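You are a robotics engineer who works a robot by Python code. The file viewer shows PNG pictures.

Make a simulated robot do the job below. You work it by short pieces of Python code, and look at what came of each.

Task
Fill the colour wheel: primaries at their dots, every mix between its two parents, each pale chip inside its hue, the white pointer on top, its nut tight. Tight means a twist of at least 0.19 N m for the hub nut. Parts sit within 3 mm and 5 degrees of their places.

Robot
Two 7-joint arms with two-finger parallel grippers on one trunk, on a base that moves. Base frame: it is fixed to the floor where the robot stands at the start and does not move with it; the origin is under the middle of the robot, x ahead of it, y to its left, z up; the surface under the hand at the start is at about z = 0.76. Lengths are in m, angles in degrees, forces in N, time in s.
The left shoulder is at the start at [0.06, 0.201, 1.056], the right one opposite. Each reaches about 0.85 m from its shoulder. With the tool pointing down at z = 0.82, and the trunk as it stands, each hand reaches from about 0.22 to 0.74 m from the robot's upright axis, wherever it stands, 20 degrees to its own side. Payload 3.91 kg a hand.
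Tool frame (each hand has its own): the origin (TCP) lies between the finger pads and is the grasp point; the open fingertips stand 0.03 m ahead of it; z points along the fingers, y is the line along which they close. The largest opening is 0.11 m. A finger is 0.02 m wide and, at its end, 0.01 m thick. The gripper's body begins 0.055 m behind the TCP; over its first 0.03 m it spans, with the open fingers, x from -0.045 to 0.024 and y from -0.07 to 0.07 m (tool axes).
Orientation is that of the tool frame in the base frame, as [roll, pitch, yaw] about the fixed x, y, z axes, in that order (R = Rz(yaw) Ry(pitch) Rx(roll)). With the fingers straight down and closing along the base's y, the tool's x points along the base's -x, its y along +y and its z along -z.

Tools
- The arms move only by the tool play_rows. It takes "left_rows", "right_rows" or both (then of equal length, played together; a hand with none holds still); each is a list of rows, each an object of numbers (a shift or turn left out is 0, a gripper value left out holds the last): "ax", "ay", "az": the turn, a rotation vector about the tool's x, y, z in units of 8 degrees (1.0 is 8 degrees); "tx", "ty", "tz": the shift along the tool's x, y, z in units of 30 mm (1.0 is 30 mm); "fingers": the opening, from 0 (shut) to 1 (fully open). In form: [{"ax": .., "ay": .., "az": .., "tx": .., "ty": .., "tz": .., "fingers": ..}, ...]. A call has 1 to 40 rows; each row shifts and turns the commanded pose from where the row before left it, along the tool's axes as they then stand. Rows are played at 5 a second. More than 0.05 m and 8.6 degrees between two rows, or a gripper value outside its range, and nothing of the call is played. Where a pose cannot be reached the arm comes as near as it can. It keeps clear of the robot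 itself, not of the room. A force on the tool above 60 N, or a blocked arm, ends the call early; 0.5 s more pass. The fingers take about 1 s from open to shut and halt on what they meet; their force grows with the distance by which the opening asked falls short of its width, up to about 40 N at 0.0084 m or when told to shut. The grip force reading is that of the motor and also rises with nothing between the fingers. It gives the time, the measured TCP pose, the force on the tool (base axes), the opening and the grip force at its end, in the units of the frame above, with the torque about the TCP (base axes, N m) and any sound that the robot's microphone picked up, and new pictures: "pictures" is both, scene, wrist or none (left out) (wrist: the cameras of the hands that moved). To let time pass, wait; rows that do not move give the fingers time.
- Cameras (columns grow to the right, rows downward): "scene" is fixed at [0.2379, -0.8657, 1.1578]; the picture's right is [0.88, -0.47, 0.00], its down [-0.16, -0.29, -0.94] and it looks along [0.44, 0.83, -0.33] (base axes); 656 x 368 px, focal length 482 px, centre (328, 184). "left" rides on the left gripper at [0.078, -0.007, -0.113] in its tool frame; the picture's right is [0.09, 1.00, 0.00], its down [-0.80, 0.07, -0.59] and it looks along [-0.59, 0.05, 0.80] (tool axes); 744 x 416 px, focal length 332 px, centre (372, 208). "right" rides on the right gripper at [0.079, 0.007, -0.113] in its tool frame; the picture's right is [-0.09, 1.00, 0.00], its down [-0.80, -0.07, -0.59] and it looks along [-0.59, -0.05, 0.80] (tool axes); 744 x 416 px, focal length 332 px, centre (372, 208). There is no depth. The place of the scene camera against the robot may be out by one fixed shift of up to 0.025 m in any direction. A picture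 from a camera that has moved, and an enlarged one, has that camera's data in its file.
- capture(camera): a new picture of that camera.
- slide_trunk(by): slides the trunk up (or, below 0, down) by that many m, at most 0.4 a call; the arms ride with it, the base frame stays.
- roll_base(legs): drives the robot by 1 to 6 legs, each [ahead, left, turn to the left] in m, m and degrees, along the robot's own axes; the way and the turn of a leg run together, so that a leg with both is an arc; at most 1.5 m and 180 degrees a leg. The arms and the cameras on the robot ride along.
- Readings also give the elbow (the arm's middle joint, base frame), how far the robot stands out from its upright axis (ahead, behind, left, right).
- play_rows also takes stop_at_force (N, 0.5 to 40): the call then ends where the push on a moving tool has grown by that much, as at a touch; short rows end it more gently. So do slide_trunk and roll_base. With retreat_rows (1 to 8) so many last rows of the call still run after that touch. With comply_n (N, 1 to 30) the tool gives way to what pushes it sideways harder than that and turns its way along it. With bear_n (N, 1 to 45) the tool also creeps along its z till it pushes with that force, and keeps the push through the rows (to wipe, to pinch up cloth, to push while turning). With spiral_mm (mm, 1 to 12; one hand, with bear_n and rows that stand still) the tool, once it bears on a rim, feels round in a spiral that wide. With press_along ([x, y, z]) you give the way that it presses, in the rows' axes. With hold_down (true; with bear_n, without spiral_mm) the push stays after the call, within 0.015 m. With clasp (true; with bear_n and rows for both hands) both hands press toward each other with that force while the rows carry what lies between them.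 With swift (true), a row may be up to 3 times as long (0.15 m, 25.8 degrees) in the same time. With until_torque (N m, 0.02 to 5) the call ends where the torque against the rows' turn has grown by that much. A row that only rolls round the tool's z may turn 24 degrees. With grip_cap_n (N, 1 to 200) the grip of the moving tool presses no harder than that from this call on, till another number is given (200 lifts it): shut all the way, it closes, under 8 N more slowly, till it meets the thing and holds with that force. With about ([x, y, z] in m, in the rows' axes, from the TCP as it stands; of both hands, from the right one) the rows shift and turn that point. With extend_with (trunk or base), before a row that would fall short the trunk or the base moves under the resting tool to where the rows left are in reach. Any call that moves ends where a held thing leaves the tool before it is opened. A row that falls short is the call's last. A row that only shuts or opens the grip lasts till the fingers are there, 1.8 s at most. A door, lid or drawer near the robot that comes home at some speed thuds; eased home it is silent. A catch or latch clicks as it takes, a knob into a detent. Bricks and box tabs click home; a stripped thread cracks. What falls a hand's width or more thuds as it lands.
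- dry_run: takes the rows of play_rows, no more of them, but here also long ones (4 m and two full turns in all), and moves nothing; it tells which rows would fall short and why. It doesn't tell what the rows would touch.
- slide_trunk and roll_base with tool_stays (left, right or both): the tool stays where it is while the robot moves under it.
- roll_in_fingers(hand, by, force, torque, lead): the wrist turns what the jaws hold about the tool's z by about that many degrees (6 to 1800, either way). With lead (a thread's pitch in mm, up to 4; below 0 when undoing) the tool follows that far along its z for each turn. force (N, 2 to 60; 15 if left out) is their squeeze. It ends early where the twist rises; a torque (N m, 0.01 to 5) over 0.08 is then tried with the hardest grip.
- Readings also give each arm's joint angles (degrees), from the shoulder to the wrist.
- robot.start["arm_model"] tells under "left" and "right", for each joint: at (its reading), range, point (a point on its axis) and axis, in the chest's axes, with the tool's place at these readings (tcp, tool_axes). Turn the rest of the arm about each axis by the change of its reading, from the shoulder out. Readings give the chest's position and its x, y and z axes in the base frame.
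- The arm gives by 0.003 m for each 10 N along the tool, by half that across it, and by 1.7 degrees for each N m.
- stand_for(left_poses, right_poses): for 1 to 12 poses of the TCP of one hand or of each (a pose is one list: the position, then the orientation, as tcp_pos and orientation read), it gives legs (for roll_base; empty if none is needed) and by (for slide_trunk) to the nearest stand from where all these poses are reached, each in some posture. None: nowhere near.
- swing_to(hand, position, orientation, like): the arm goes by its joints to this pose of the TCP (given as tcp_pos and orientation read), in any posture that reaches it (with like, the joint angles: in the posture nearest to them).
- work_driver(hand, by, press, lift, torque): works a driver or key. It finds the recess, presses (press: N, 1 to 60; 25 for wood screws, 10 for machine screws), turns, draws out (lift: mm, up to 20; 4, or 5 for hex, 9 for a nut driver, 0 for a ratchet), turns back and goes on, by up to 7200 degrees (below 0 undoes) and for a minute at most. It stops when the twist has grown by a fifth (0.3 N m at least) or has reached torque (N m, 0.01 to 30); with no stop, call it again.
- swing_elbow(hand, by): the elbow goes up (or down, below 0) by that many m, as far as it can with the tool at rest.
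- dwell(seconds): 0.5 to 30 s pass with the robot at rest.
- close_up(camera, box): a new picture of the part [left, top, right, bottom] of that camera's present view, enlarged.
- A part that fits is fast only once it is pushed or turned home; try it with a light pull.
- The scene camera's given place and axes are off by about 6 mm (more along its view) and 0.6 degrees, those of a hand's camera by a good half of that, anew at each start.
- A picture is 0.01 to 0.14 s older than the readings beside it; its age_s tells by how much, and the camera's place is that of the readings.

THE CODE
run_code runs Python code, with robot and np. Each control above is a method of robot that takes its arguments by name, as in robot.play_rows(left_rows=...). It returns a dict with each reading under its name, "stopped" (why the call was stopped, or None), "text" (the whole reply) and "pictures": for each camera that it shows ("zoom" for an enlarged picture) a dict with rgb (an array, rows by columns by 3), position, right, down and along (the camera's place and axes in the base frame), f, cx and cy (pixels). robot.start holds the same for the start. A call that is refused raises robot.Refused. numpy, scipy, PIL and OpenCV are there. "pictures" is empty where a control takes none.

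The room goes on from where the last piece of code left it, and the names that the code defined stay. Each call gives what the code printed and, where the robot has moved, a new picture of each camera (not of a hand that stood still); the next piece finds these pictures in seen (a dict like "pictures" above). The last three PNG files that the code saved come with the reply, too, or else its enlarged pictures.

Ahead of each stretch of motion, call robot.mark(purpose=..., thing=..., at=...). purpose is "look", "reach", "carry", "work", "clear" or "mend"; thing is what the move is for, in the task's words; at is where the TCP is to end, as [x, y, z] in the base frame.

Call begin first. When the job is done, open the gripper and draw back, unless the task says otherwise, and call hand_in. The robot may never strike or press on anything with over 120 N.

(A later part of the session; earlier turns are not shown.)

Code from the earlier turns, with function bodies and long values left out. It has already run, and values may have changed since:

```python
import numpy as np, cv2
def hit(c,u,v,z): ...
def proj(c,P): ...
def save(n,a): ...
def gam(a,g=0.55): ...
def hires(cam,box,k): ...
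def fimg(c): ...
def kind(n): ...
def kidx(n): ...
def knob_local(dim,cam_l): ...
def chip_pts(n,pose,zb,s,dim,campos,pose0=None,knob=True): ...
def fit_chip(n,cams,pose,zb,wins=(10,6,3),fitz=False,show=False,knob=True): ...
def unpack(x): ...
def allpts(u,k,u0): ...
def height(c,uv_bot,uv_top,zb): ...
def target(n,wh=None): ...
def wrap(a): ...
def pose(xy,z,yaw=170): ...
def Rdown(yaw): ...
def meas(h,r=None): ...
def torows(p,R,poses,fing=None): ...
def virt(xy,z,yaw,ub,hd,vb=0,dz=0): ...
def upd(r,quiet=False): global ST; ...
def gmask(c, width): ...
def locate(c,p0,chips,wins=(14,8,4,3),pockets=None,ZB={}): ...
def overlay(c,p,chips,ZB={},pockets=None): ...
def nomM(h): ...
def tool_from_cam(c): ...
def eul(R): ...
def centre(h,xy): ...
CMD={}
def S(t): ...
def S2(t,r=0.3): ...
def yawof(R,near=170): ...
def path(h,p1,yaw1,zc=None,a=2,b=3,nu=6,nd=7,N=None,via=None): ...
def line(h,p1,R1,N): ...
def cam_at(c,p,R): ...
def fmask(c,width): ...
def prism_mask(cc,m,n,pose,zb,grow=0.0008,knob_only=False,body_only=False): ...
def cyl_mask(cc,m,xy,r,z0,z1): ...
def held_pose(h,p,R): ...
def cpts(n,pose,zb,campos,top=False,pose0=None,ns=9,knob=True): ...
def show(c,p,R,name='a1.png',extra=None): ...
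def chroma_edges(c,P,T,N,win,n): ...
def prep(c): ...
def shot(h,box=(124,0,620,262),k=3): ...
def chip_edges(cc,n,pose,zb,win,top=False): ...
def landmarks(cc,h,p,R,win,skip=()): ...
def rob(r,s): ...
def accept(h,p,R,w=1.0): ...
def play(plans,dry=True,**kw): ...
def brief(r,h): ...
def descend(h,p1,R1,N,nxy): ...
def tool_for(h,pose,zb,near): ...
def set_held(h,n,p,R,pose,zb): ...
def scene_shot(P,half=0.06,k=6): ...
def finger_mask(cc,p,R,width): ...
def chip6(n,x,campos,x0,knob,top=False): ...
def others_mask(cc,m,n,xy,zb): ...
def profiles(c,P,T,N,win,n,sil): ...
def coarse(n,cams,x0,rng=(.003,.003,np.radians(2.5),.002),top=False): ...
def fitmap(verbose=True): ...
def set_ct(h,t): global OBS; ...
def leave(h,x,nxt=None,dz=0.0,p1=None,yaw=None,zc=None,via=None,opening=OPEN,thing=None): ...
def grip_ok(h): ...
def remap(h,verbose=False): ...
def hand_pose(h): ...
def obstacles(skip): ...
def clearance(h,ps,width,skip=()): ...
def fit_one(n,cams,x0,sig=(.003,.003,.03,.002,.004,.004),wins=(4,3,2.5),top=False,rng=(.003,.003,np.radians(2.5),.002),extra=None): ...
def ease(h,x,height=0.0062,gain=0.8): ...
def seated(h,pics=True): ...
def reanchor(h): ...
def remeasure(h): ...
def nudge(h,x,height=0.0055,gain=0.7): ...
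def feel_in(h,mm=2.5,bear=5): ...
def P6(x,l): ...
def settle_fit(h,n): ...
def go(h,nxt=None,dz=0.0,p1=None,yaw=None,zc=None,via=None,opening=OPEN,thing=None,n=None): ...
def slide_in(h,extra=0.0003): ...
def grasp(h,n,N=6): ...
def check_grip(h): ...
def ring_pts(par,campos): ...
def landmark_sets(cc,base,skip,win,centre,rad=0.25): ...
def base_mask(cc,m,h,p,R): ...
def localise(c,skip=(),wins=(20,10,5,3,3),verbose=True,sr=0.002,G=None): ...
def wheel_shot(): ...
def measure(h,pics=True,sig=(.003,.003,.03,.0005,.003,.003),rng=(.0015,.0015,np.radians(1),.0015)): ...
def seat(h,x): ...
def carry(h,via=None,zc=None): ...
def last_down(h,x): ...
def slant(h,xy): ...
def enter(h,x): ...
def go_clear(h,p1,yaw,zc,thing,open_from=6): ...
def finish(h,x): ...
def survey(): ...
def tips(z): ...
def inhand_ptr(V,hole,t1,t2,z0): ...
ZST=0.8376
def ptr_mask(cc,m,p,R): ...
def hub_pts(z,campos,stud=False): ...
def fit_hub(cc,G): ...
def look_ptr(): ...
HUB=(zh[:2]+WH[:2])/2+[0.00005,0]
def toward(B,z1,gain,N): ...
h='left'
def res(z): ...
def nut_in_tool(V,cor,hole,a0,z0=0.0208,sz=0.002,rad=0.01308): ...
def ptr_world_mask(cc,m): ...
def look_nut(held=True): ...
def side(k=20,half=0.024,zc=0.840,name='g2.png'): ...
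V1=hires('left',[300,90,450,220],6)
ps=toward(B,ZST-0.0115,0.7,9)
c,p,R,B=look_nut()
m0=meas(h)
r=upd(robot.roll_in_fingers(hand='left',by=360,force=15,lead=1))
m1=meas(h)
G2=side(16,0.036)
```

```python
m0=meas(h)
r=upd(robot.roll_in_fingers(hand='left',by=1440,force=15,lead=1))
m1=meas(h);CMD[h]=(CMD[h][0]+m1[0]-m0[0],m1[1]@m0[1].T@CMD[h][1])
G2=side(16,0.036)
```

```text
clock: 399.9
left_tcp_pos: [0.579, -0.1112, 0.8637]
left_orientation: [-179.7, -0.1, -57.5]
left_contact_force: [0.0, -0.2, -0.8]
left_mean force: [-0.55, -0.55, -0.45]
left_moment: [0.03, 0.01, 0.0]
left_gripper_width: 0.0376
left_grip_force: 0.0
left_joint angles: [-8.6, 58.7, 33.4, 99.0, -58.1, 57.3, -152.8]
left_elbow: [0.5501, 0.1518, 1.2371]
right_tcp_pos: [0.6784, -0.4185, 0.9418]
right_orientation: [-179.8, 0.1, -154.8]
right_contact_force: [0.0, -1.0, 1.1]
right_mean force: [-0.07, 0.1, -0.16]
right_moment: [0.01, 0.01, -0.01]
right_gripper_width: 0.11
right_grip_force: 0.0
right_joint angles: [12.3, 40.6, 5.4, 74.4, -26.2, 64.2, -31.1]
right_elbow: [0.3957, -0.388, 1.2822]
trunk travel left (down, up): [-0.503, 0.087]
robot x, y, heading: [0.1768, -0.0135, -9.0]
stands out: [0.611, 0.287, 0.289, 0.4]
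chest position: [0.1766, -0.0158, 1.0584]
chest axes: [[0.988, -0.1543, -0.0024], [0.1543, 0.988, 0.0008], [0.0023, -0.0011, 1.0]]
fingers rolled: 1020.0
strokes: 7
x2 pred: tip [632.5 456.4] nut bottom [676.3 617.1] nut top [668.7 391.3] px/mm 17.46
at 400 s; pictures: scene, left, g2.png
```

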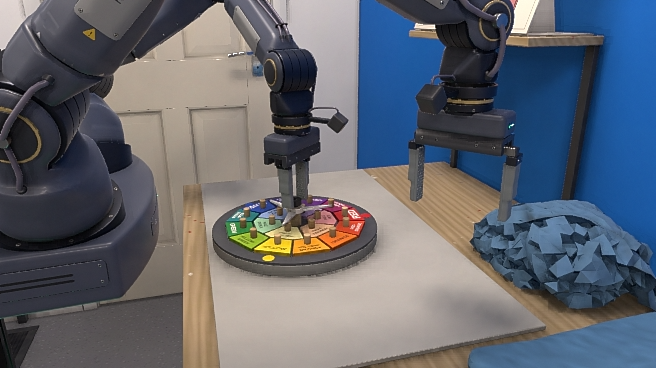

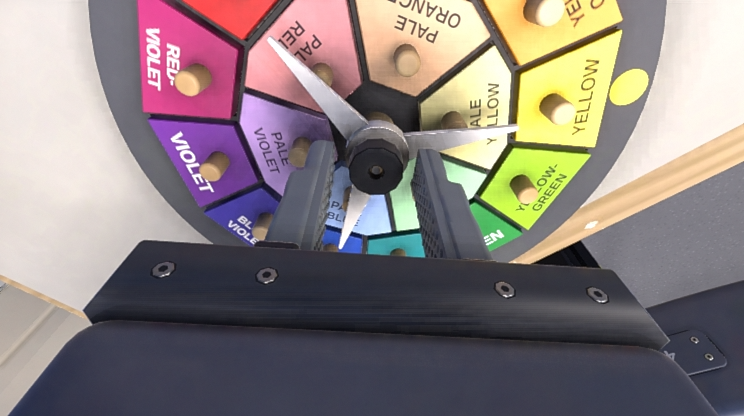

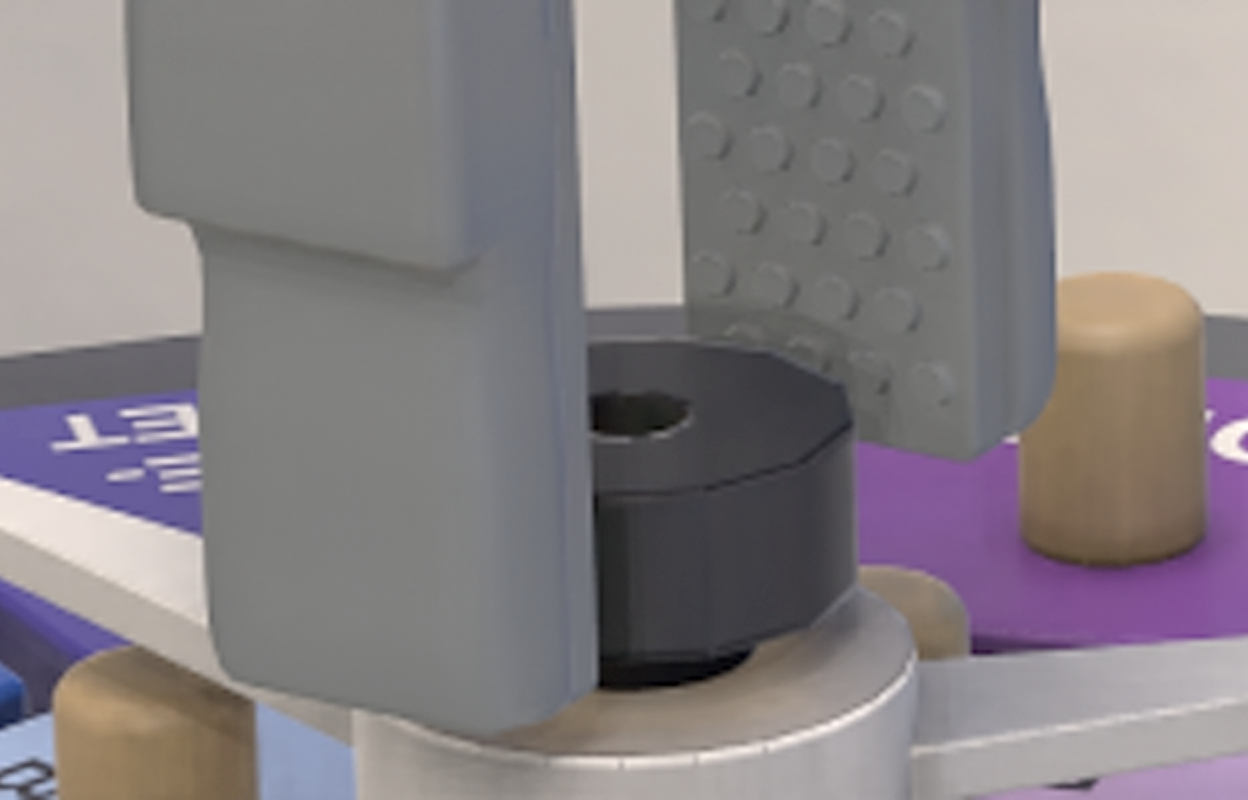

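```python
print(r['stopped'])
m0=meas(h)
r=upd(robot.roll_in_fingers(hand='left',by=400,force=15,lead=1))
m1=meas(h);CMD[h]=(CMD[h][0]+m1[0]-m0[0],m1[1]@m0[1].T@CMD[h][1])
print(r['stopped'])
G2=side(16,0.036)
```

```text
None
clock: 439.9
left_tcp_pos: [0.5784, -0.1126, 0.8638]
left_orientation: [179.9, -0.1, 166.7]
left_contact_force: [0.2, 0.6, 0.3]
left_mean force: [-0.28, -0.15, -0.41]
left_moment: [0.04, 0.05, 0.02]
left_gripper_width: 0.0371
left_grip_force: 0.1
left_joint angles: [-42.7, 53.8, -13.9, 98.8, -8.7, 39.7, 36.2]
left_elbow: [0.4465, 0.0415, 1.3068]
right_tcp_pos: [0.6783, -0.4187, 0.9417]
right_orientation: [-179.8, 0.1, -154.8]
right_contact_force: [0.1, -0.6, -0.2]
right_mean force: [-0.21, 0.12, 0.16]
right_moment: [-0.01, 0.0, -0.04]
right_gripper_width: 0.11
right_grip_force: 0.0
right_joint angles: [12.3, 40.7, 5.4, 74.3, -26.2, 64.2, -31.1]
right_elbow: [0.3945, -0.3853, 1.2828]
trunk travel left (down, up): [-0.503, 0.087]
robot x, y, heading: [0.1768, -0.0135, -9.0]
stands out: [0.611, 0.287, 0.298, 0.401]
chest position: [0.1764, -0.016, 1.0584]
chest axes: [[0.988, -0.1543, -0.0023], [0.1543, 0.988, 0.001], [0.0021, -0.0014, 1.0]]
fingers rolled: 135.0
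strokes: 5
stopped: it turns too hard, or the strokes slip, at about 0.51 N m
it turns too hard, or the strokes slip, at about 0.51 N m
x2 pred: tip [632.5 456.4] nut bottom [656.4 625.4] nut top [650.  398.7] px/mm 17.46
at 440 s; pictures: scene, left, g2.png
```

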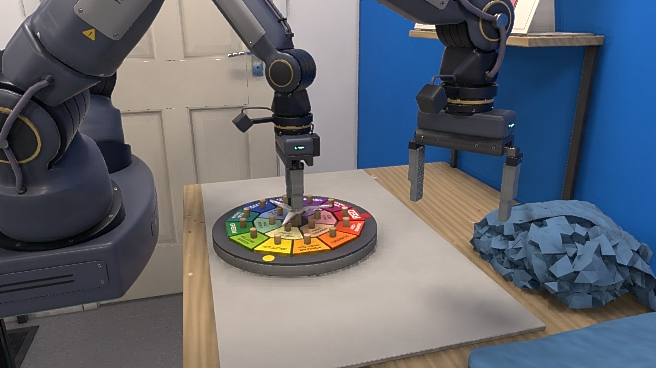

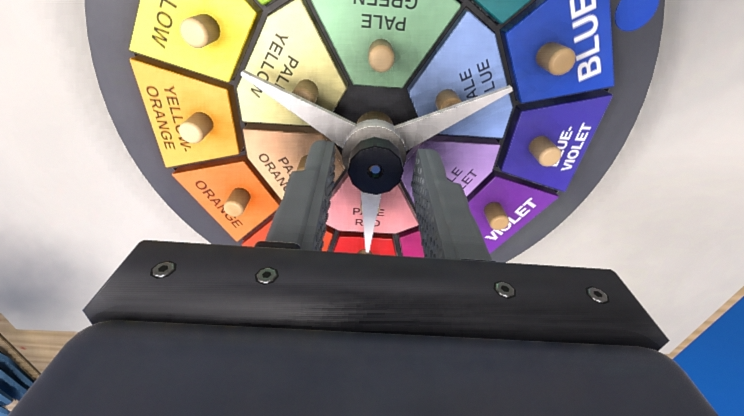

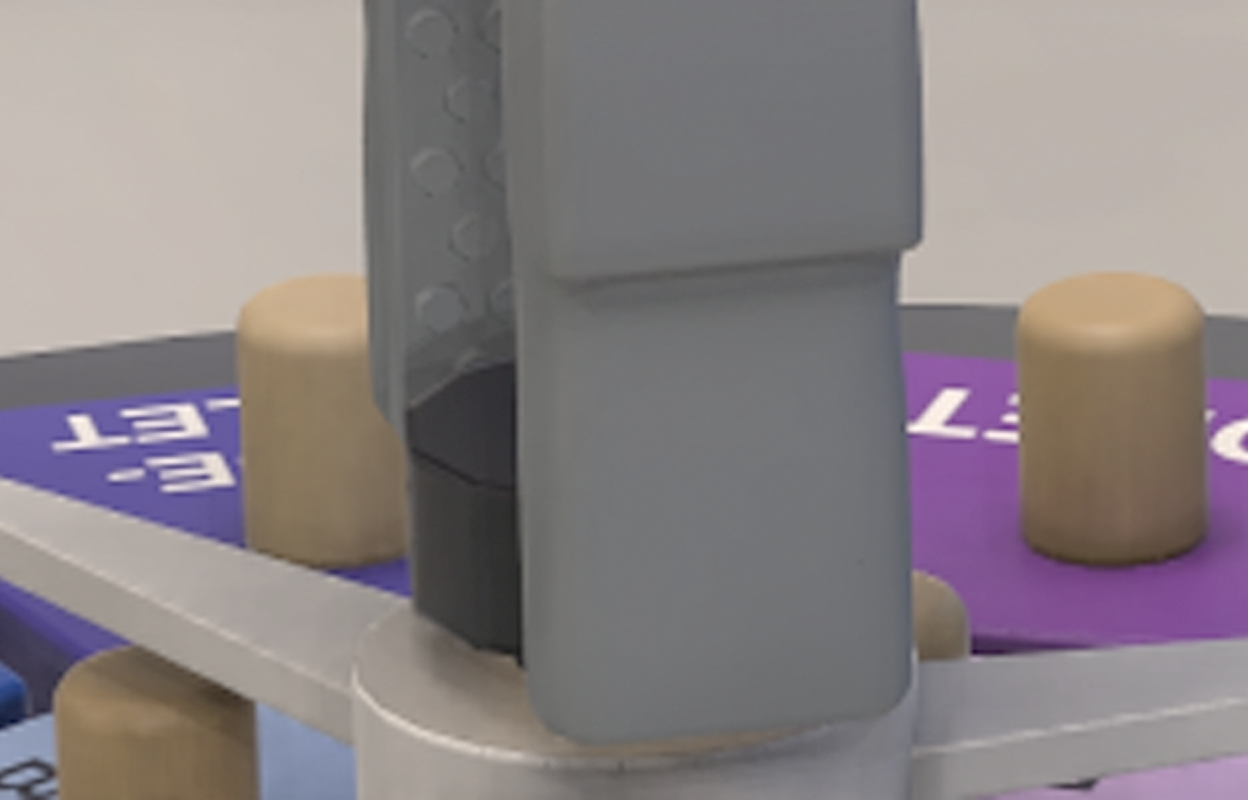

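```python
c=shot(h);cv=cam_at(c,np.zeros(3),np.eye(3))
cyl_mask(cv,c['gm'],[0,0],0.016,0.018,0.036);ptr_world_mask(cam_at(c,*CMD[h]),c['gm'])
p,R=localise(c);CMD[h]=(p,R);print('tcp',p.round(4),'-hub',((p[:2]-HUB)*1e3).round(2),eul(R).round(2))
V1=hires('left',[300,90,450,220],6);save('v1.png',gam(V1['rgb'],0.6))
V2=hires('left',[200,40,560,280],3);save('v2.png',gam(V2['rgb'],0.8))
cc=cam_at(V1,p,R)
for z_ in (0.8255,0.8395,0.8405): print(z_,proj(cc,np.r_[HUB,z_]).round(1))
```

```text
seen-cmd mm [-0.6   0.67 -0.25] deg [ 0.03 -0.02  0.07] med 0.21 inl 336 / 349 fixed 23  seen-read [ 0.9 -0.1 -2.6]
tcp [ 0.5793 -0.1127  0.8612] -hub [ 0.64 -0.62] [ 1.7994e+02 -4.0000e-02  1.6677e+02]
0.8255 [451.2 405. ]
0.8395 [452.9 489.4]
0.8405 [453.1 495.9]
at 440 s; pictures: v1.png, v2.png
```

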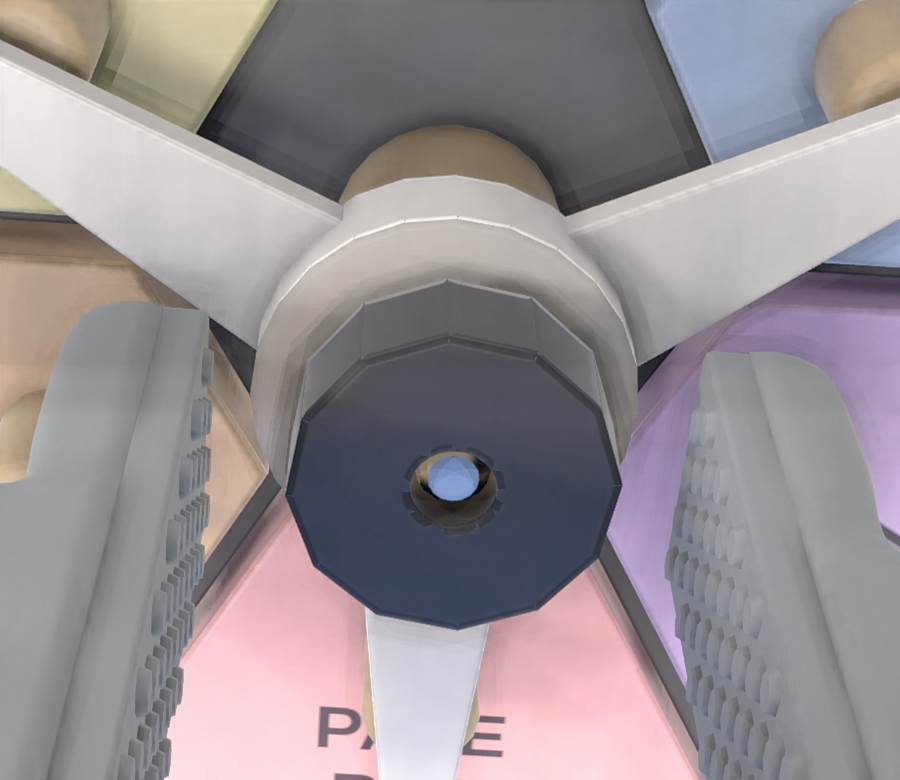

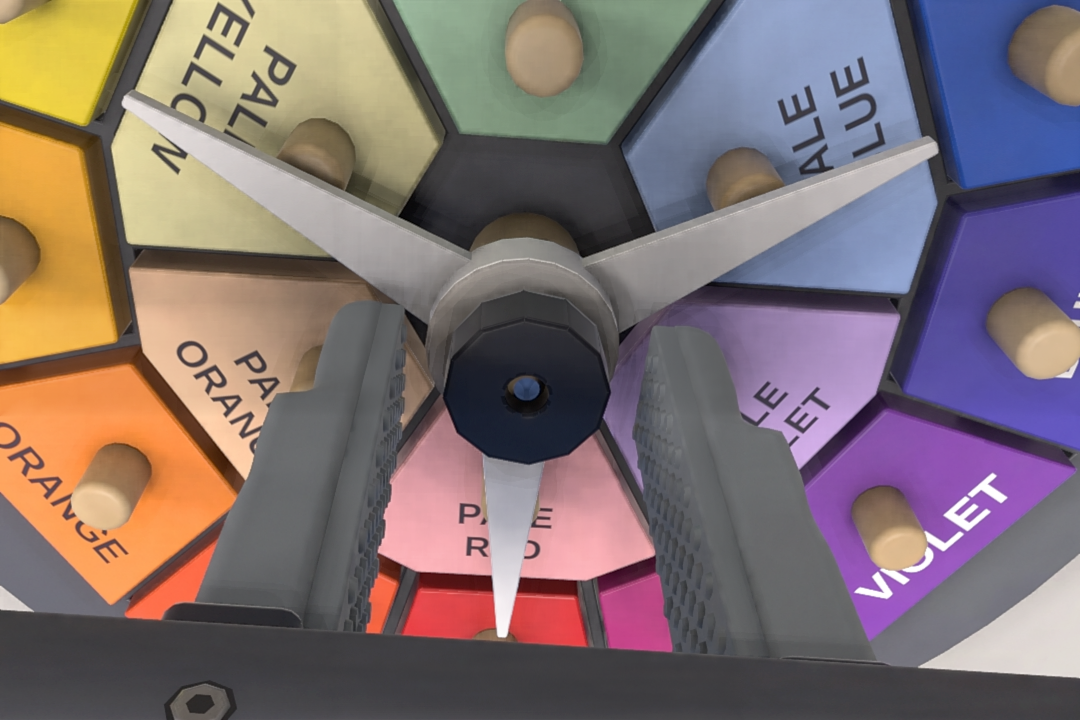

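```python
cc=cam_at(V2,p,R)
for uv in[(128,97),(933,144),(501,637)]:
    d=hit(cc,*uv,0.820)[:2]-HUB;print(round(np.degrees(np.arctan2(d[1],d[0])),1),round(np.linalg.norm(d)*1e3,1))
p1=np.array([0.60,0.15,0.95])
ps=path(h,p1,172,0.95,a=2,b=0,nu=7)
fg=[None]*len(ps);w0=0.0371/0.11
for i in range(3,len(ps)): fg[i]=min(1.0,w0+(1-w0)*(i-2)/5)
for (q,Q),f_ in zip(ps,fg): print(q.round(4),f_)
robot.mark(purpose='clear',thing='hub nut',at=[float(v) for v in p1])
r=play({h:(ps,fg)})
G2=side(16,0.036)
survey()
G=scene_shot(np.r_[HUB,0.80],0.18,7);save('g.png',gam(G['rgb'],.8))
```

```text
-132.0 70.9
109.4 69.9
-12.2 70.8
[ 0.5793 -0.1127  0.8661] None
[ 0.5793 -0.1127  0.8788] None
[ 0.5796 -0.1092  0.8962] None
[ 0.5811 -0.0904  0.9151] 0.4698181818181818
[ 0.5838 -0.0564  0.9324] 0.6023636363636364
[ 0.5867 -0.0189  0.9451] 0.734909090909091
[0.5897 0.0187 0.95  ] 0.8674545454545455
[0.5926 0.0562 0.95  ] 1.0
[0.5956 0.0937 0.95  ] 1.0
[0.5982 0.1278 0.95  ] 1.0
[0.5997 0.1465 0.95  ] 1.0
[0.6  0.15 0.95] 1.0
t 443.2 left read [0.5989, 0.1511, 0.9493] [179.9, 0.4, 172.0] cmd [0.6  0.15 0.95] 172.0 F [-0.5, -0.2, 0.8] w 0.1095 g 0.1 stop None q [-22.0, 20.3, -24.4, 116.1, -16.6, 45.7, 11.5]
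x2 pred: tip [632.5 456.4] nut bottom [ -673.2 -1812.3] nut top [ -684.2 -2007.4] px/mm 17.46
yellow [0.5 0.1] yaw 0.2 h -0.2 tilt [-0.3  0.1] [(0.12, 36, 36)]
red [-0.1 -0.2] yaw -0.1 h -0.1 tilt [0.1 0.2] [(0.18, 34, 34)]
blue [ 0.6 -0.5] yaw -0.2 h -0.1 tilt [-0.3 -0. ] [(0.07, 36, 37)]
orange [0.3 0.6] yaw -0.3 h -0.1 tilt [-0.2  0.1] [(0.12, 39, 39)]
green [ 0.5 -0.5] yaw -0.2 h -0.1 tilt [-0.3 -0.1] [(0.08, 32, 32)]
violet [-0.4 -0.8] yaw 0.1 h -0.0 tilt [-0.2  0.2] [(0.06, 25, 25)]
red-orange [-0.2 -0.4] yaw -0.0 h -0.0 tilt [-0.2  0.1] [(0.09, 35, 35)]
blue-green [ 0.3 -0.1] yaw 0.2 h -0.1 tilt [-0.  -0.1] [(0.19, 36, 38)]
yellow-orange [-0.1 -0. ] yaw -0.2 h -0.1 tilt [-0.4  0.3] [(0.17, 49, 49)]
yellow-green [ 0.4 -0.2] yaw -0.5 h -0.1 tilt [-0.3  0.1] [(0.1, 39, 40)]
blue-violet [ 0.5 -0. ] yaw 0.0 h 0.0 tilt [-0.7  0.2] [(0.44, 14, 20)]
red-violet [-0.   0.4] yaw -0.1 h -0.0 tilt [-0.1  0.2] [(0.08, 38, 39)]
pale red [-0.5  0.4] yaw -0.1 h -0.0 tilt [0.1 0.2] [(0.08, 48, 49)]
pale orange [ 0.3 -0.2] yaw 0.3 h -0.1 tilt [-0.3  0.2] [(0.07, 38, 39)]
pale blue [-0.1 -0.5] yaw -0.0 h -0.1 tilt [-0.5  0.3] [(0.21, 50, 53)]
pale yellow [0.3 0.2] yaw 0.1 h -0.0 tilt [ 0.1 -0.1] [(0.14, 48, 48)]
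pale green [ 0.4 -0.3] yaw -0.2 h -0.0 tilt [-0.3 -0. ] [(0.12, 49, 50)]
pale violet [-0.2 -0.5] yaw -0.1 h 0.0 tilt [-0.   0.2] [(0.45, 18, 22)]
at 443 s; pictures: scene, left, g2.png, g.png
```

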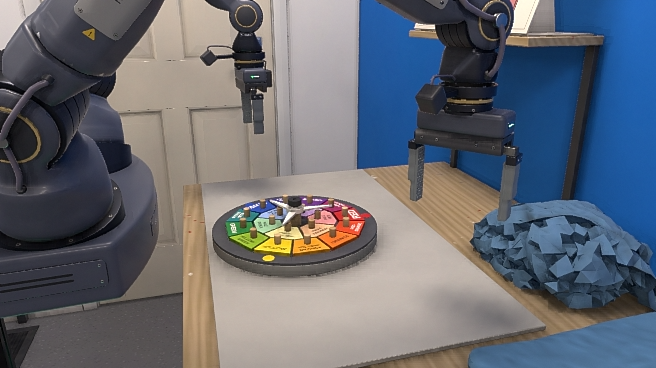

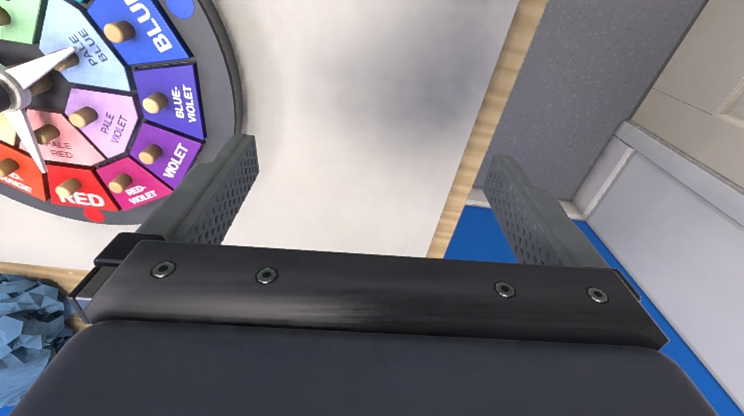

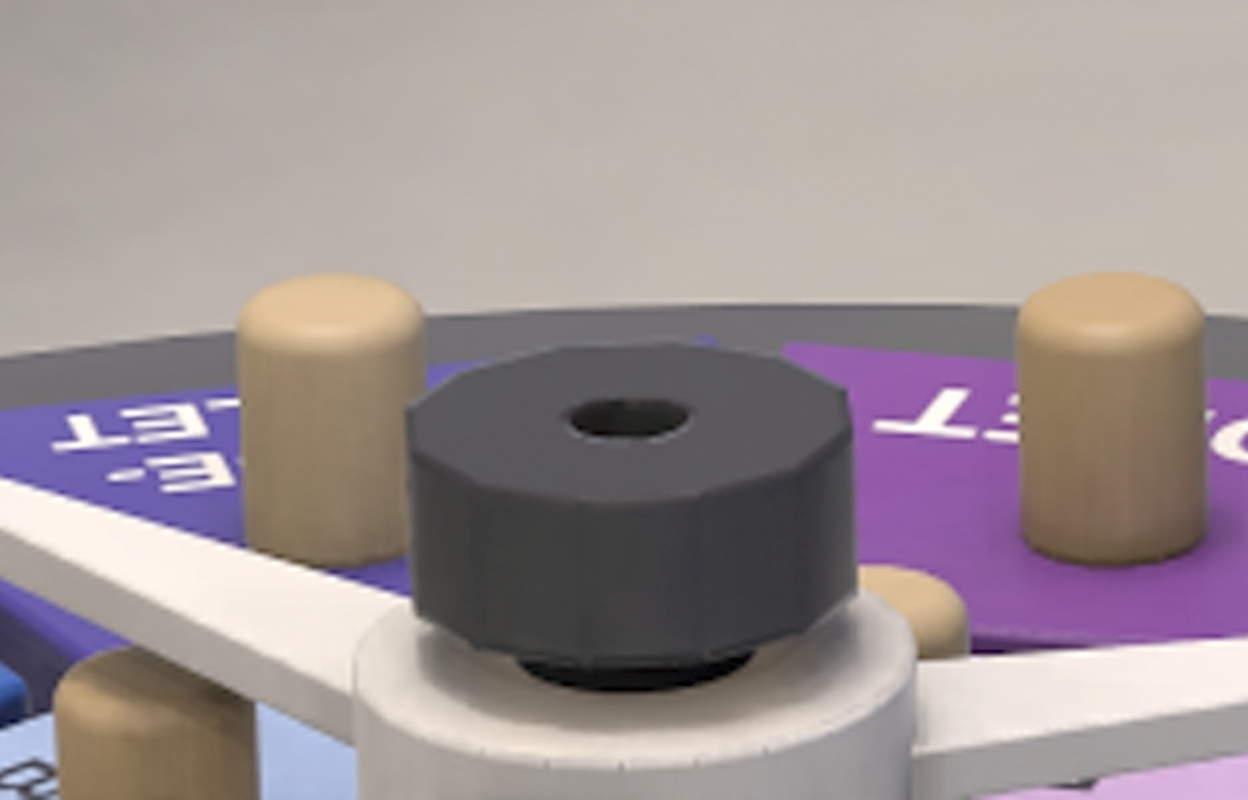

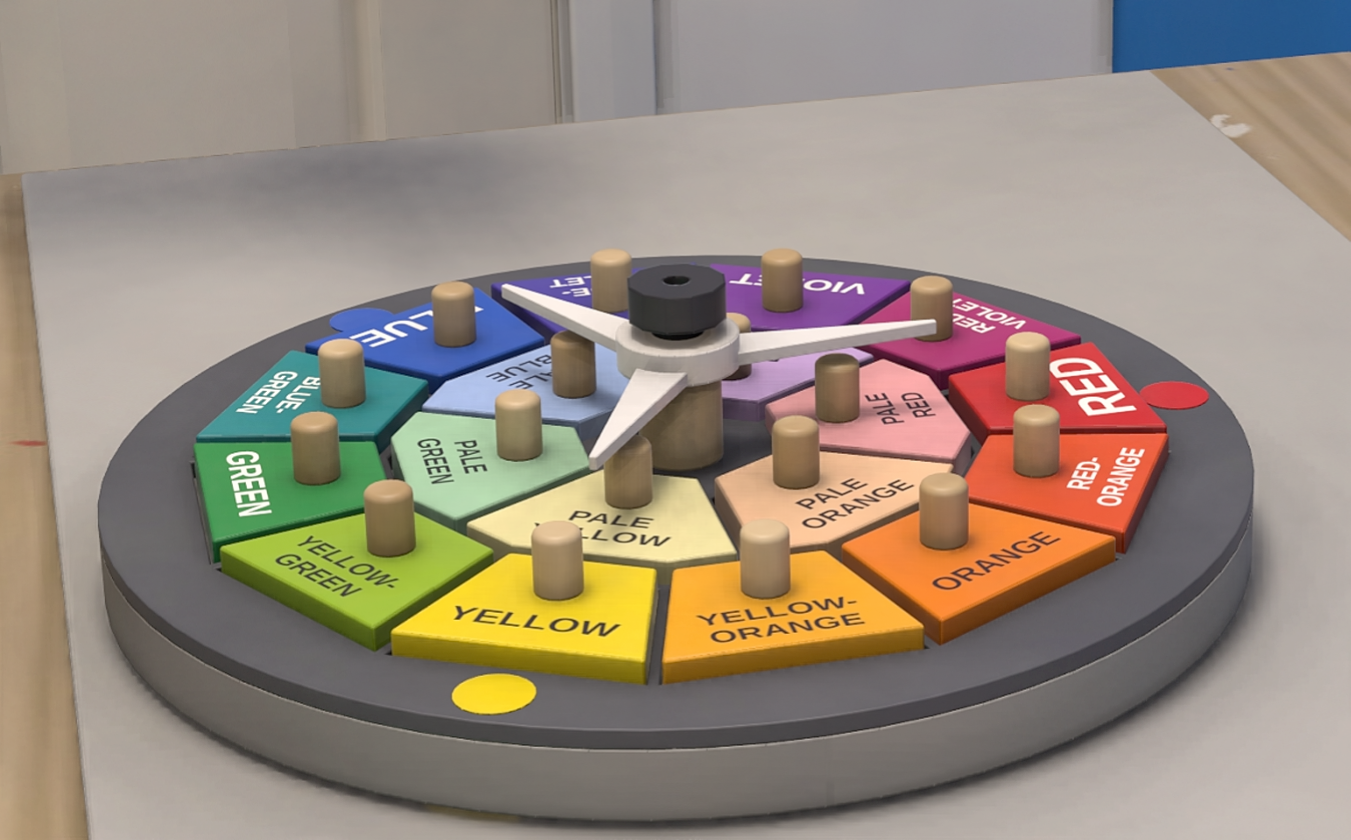

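Request:
hand_in()

```text
Handed in.
```

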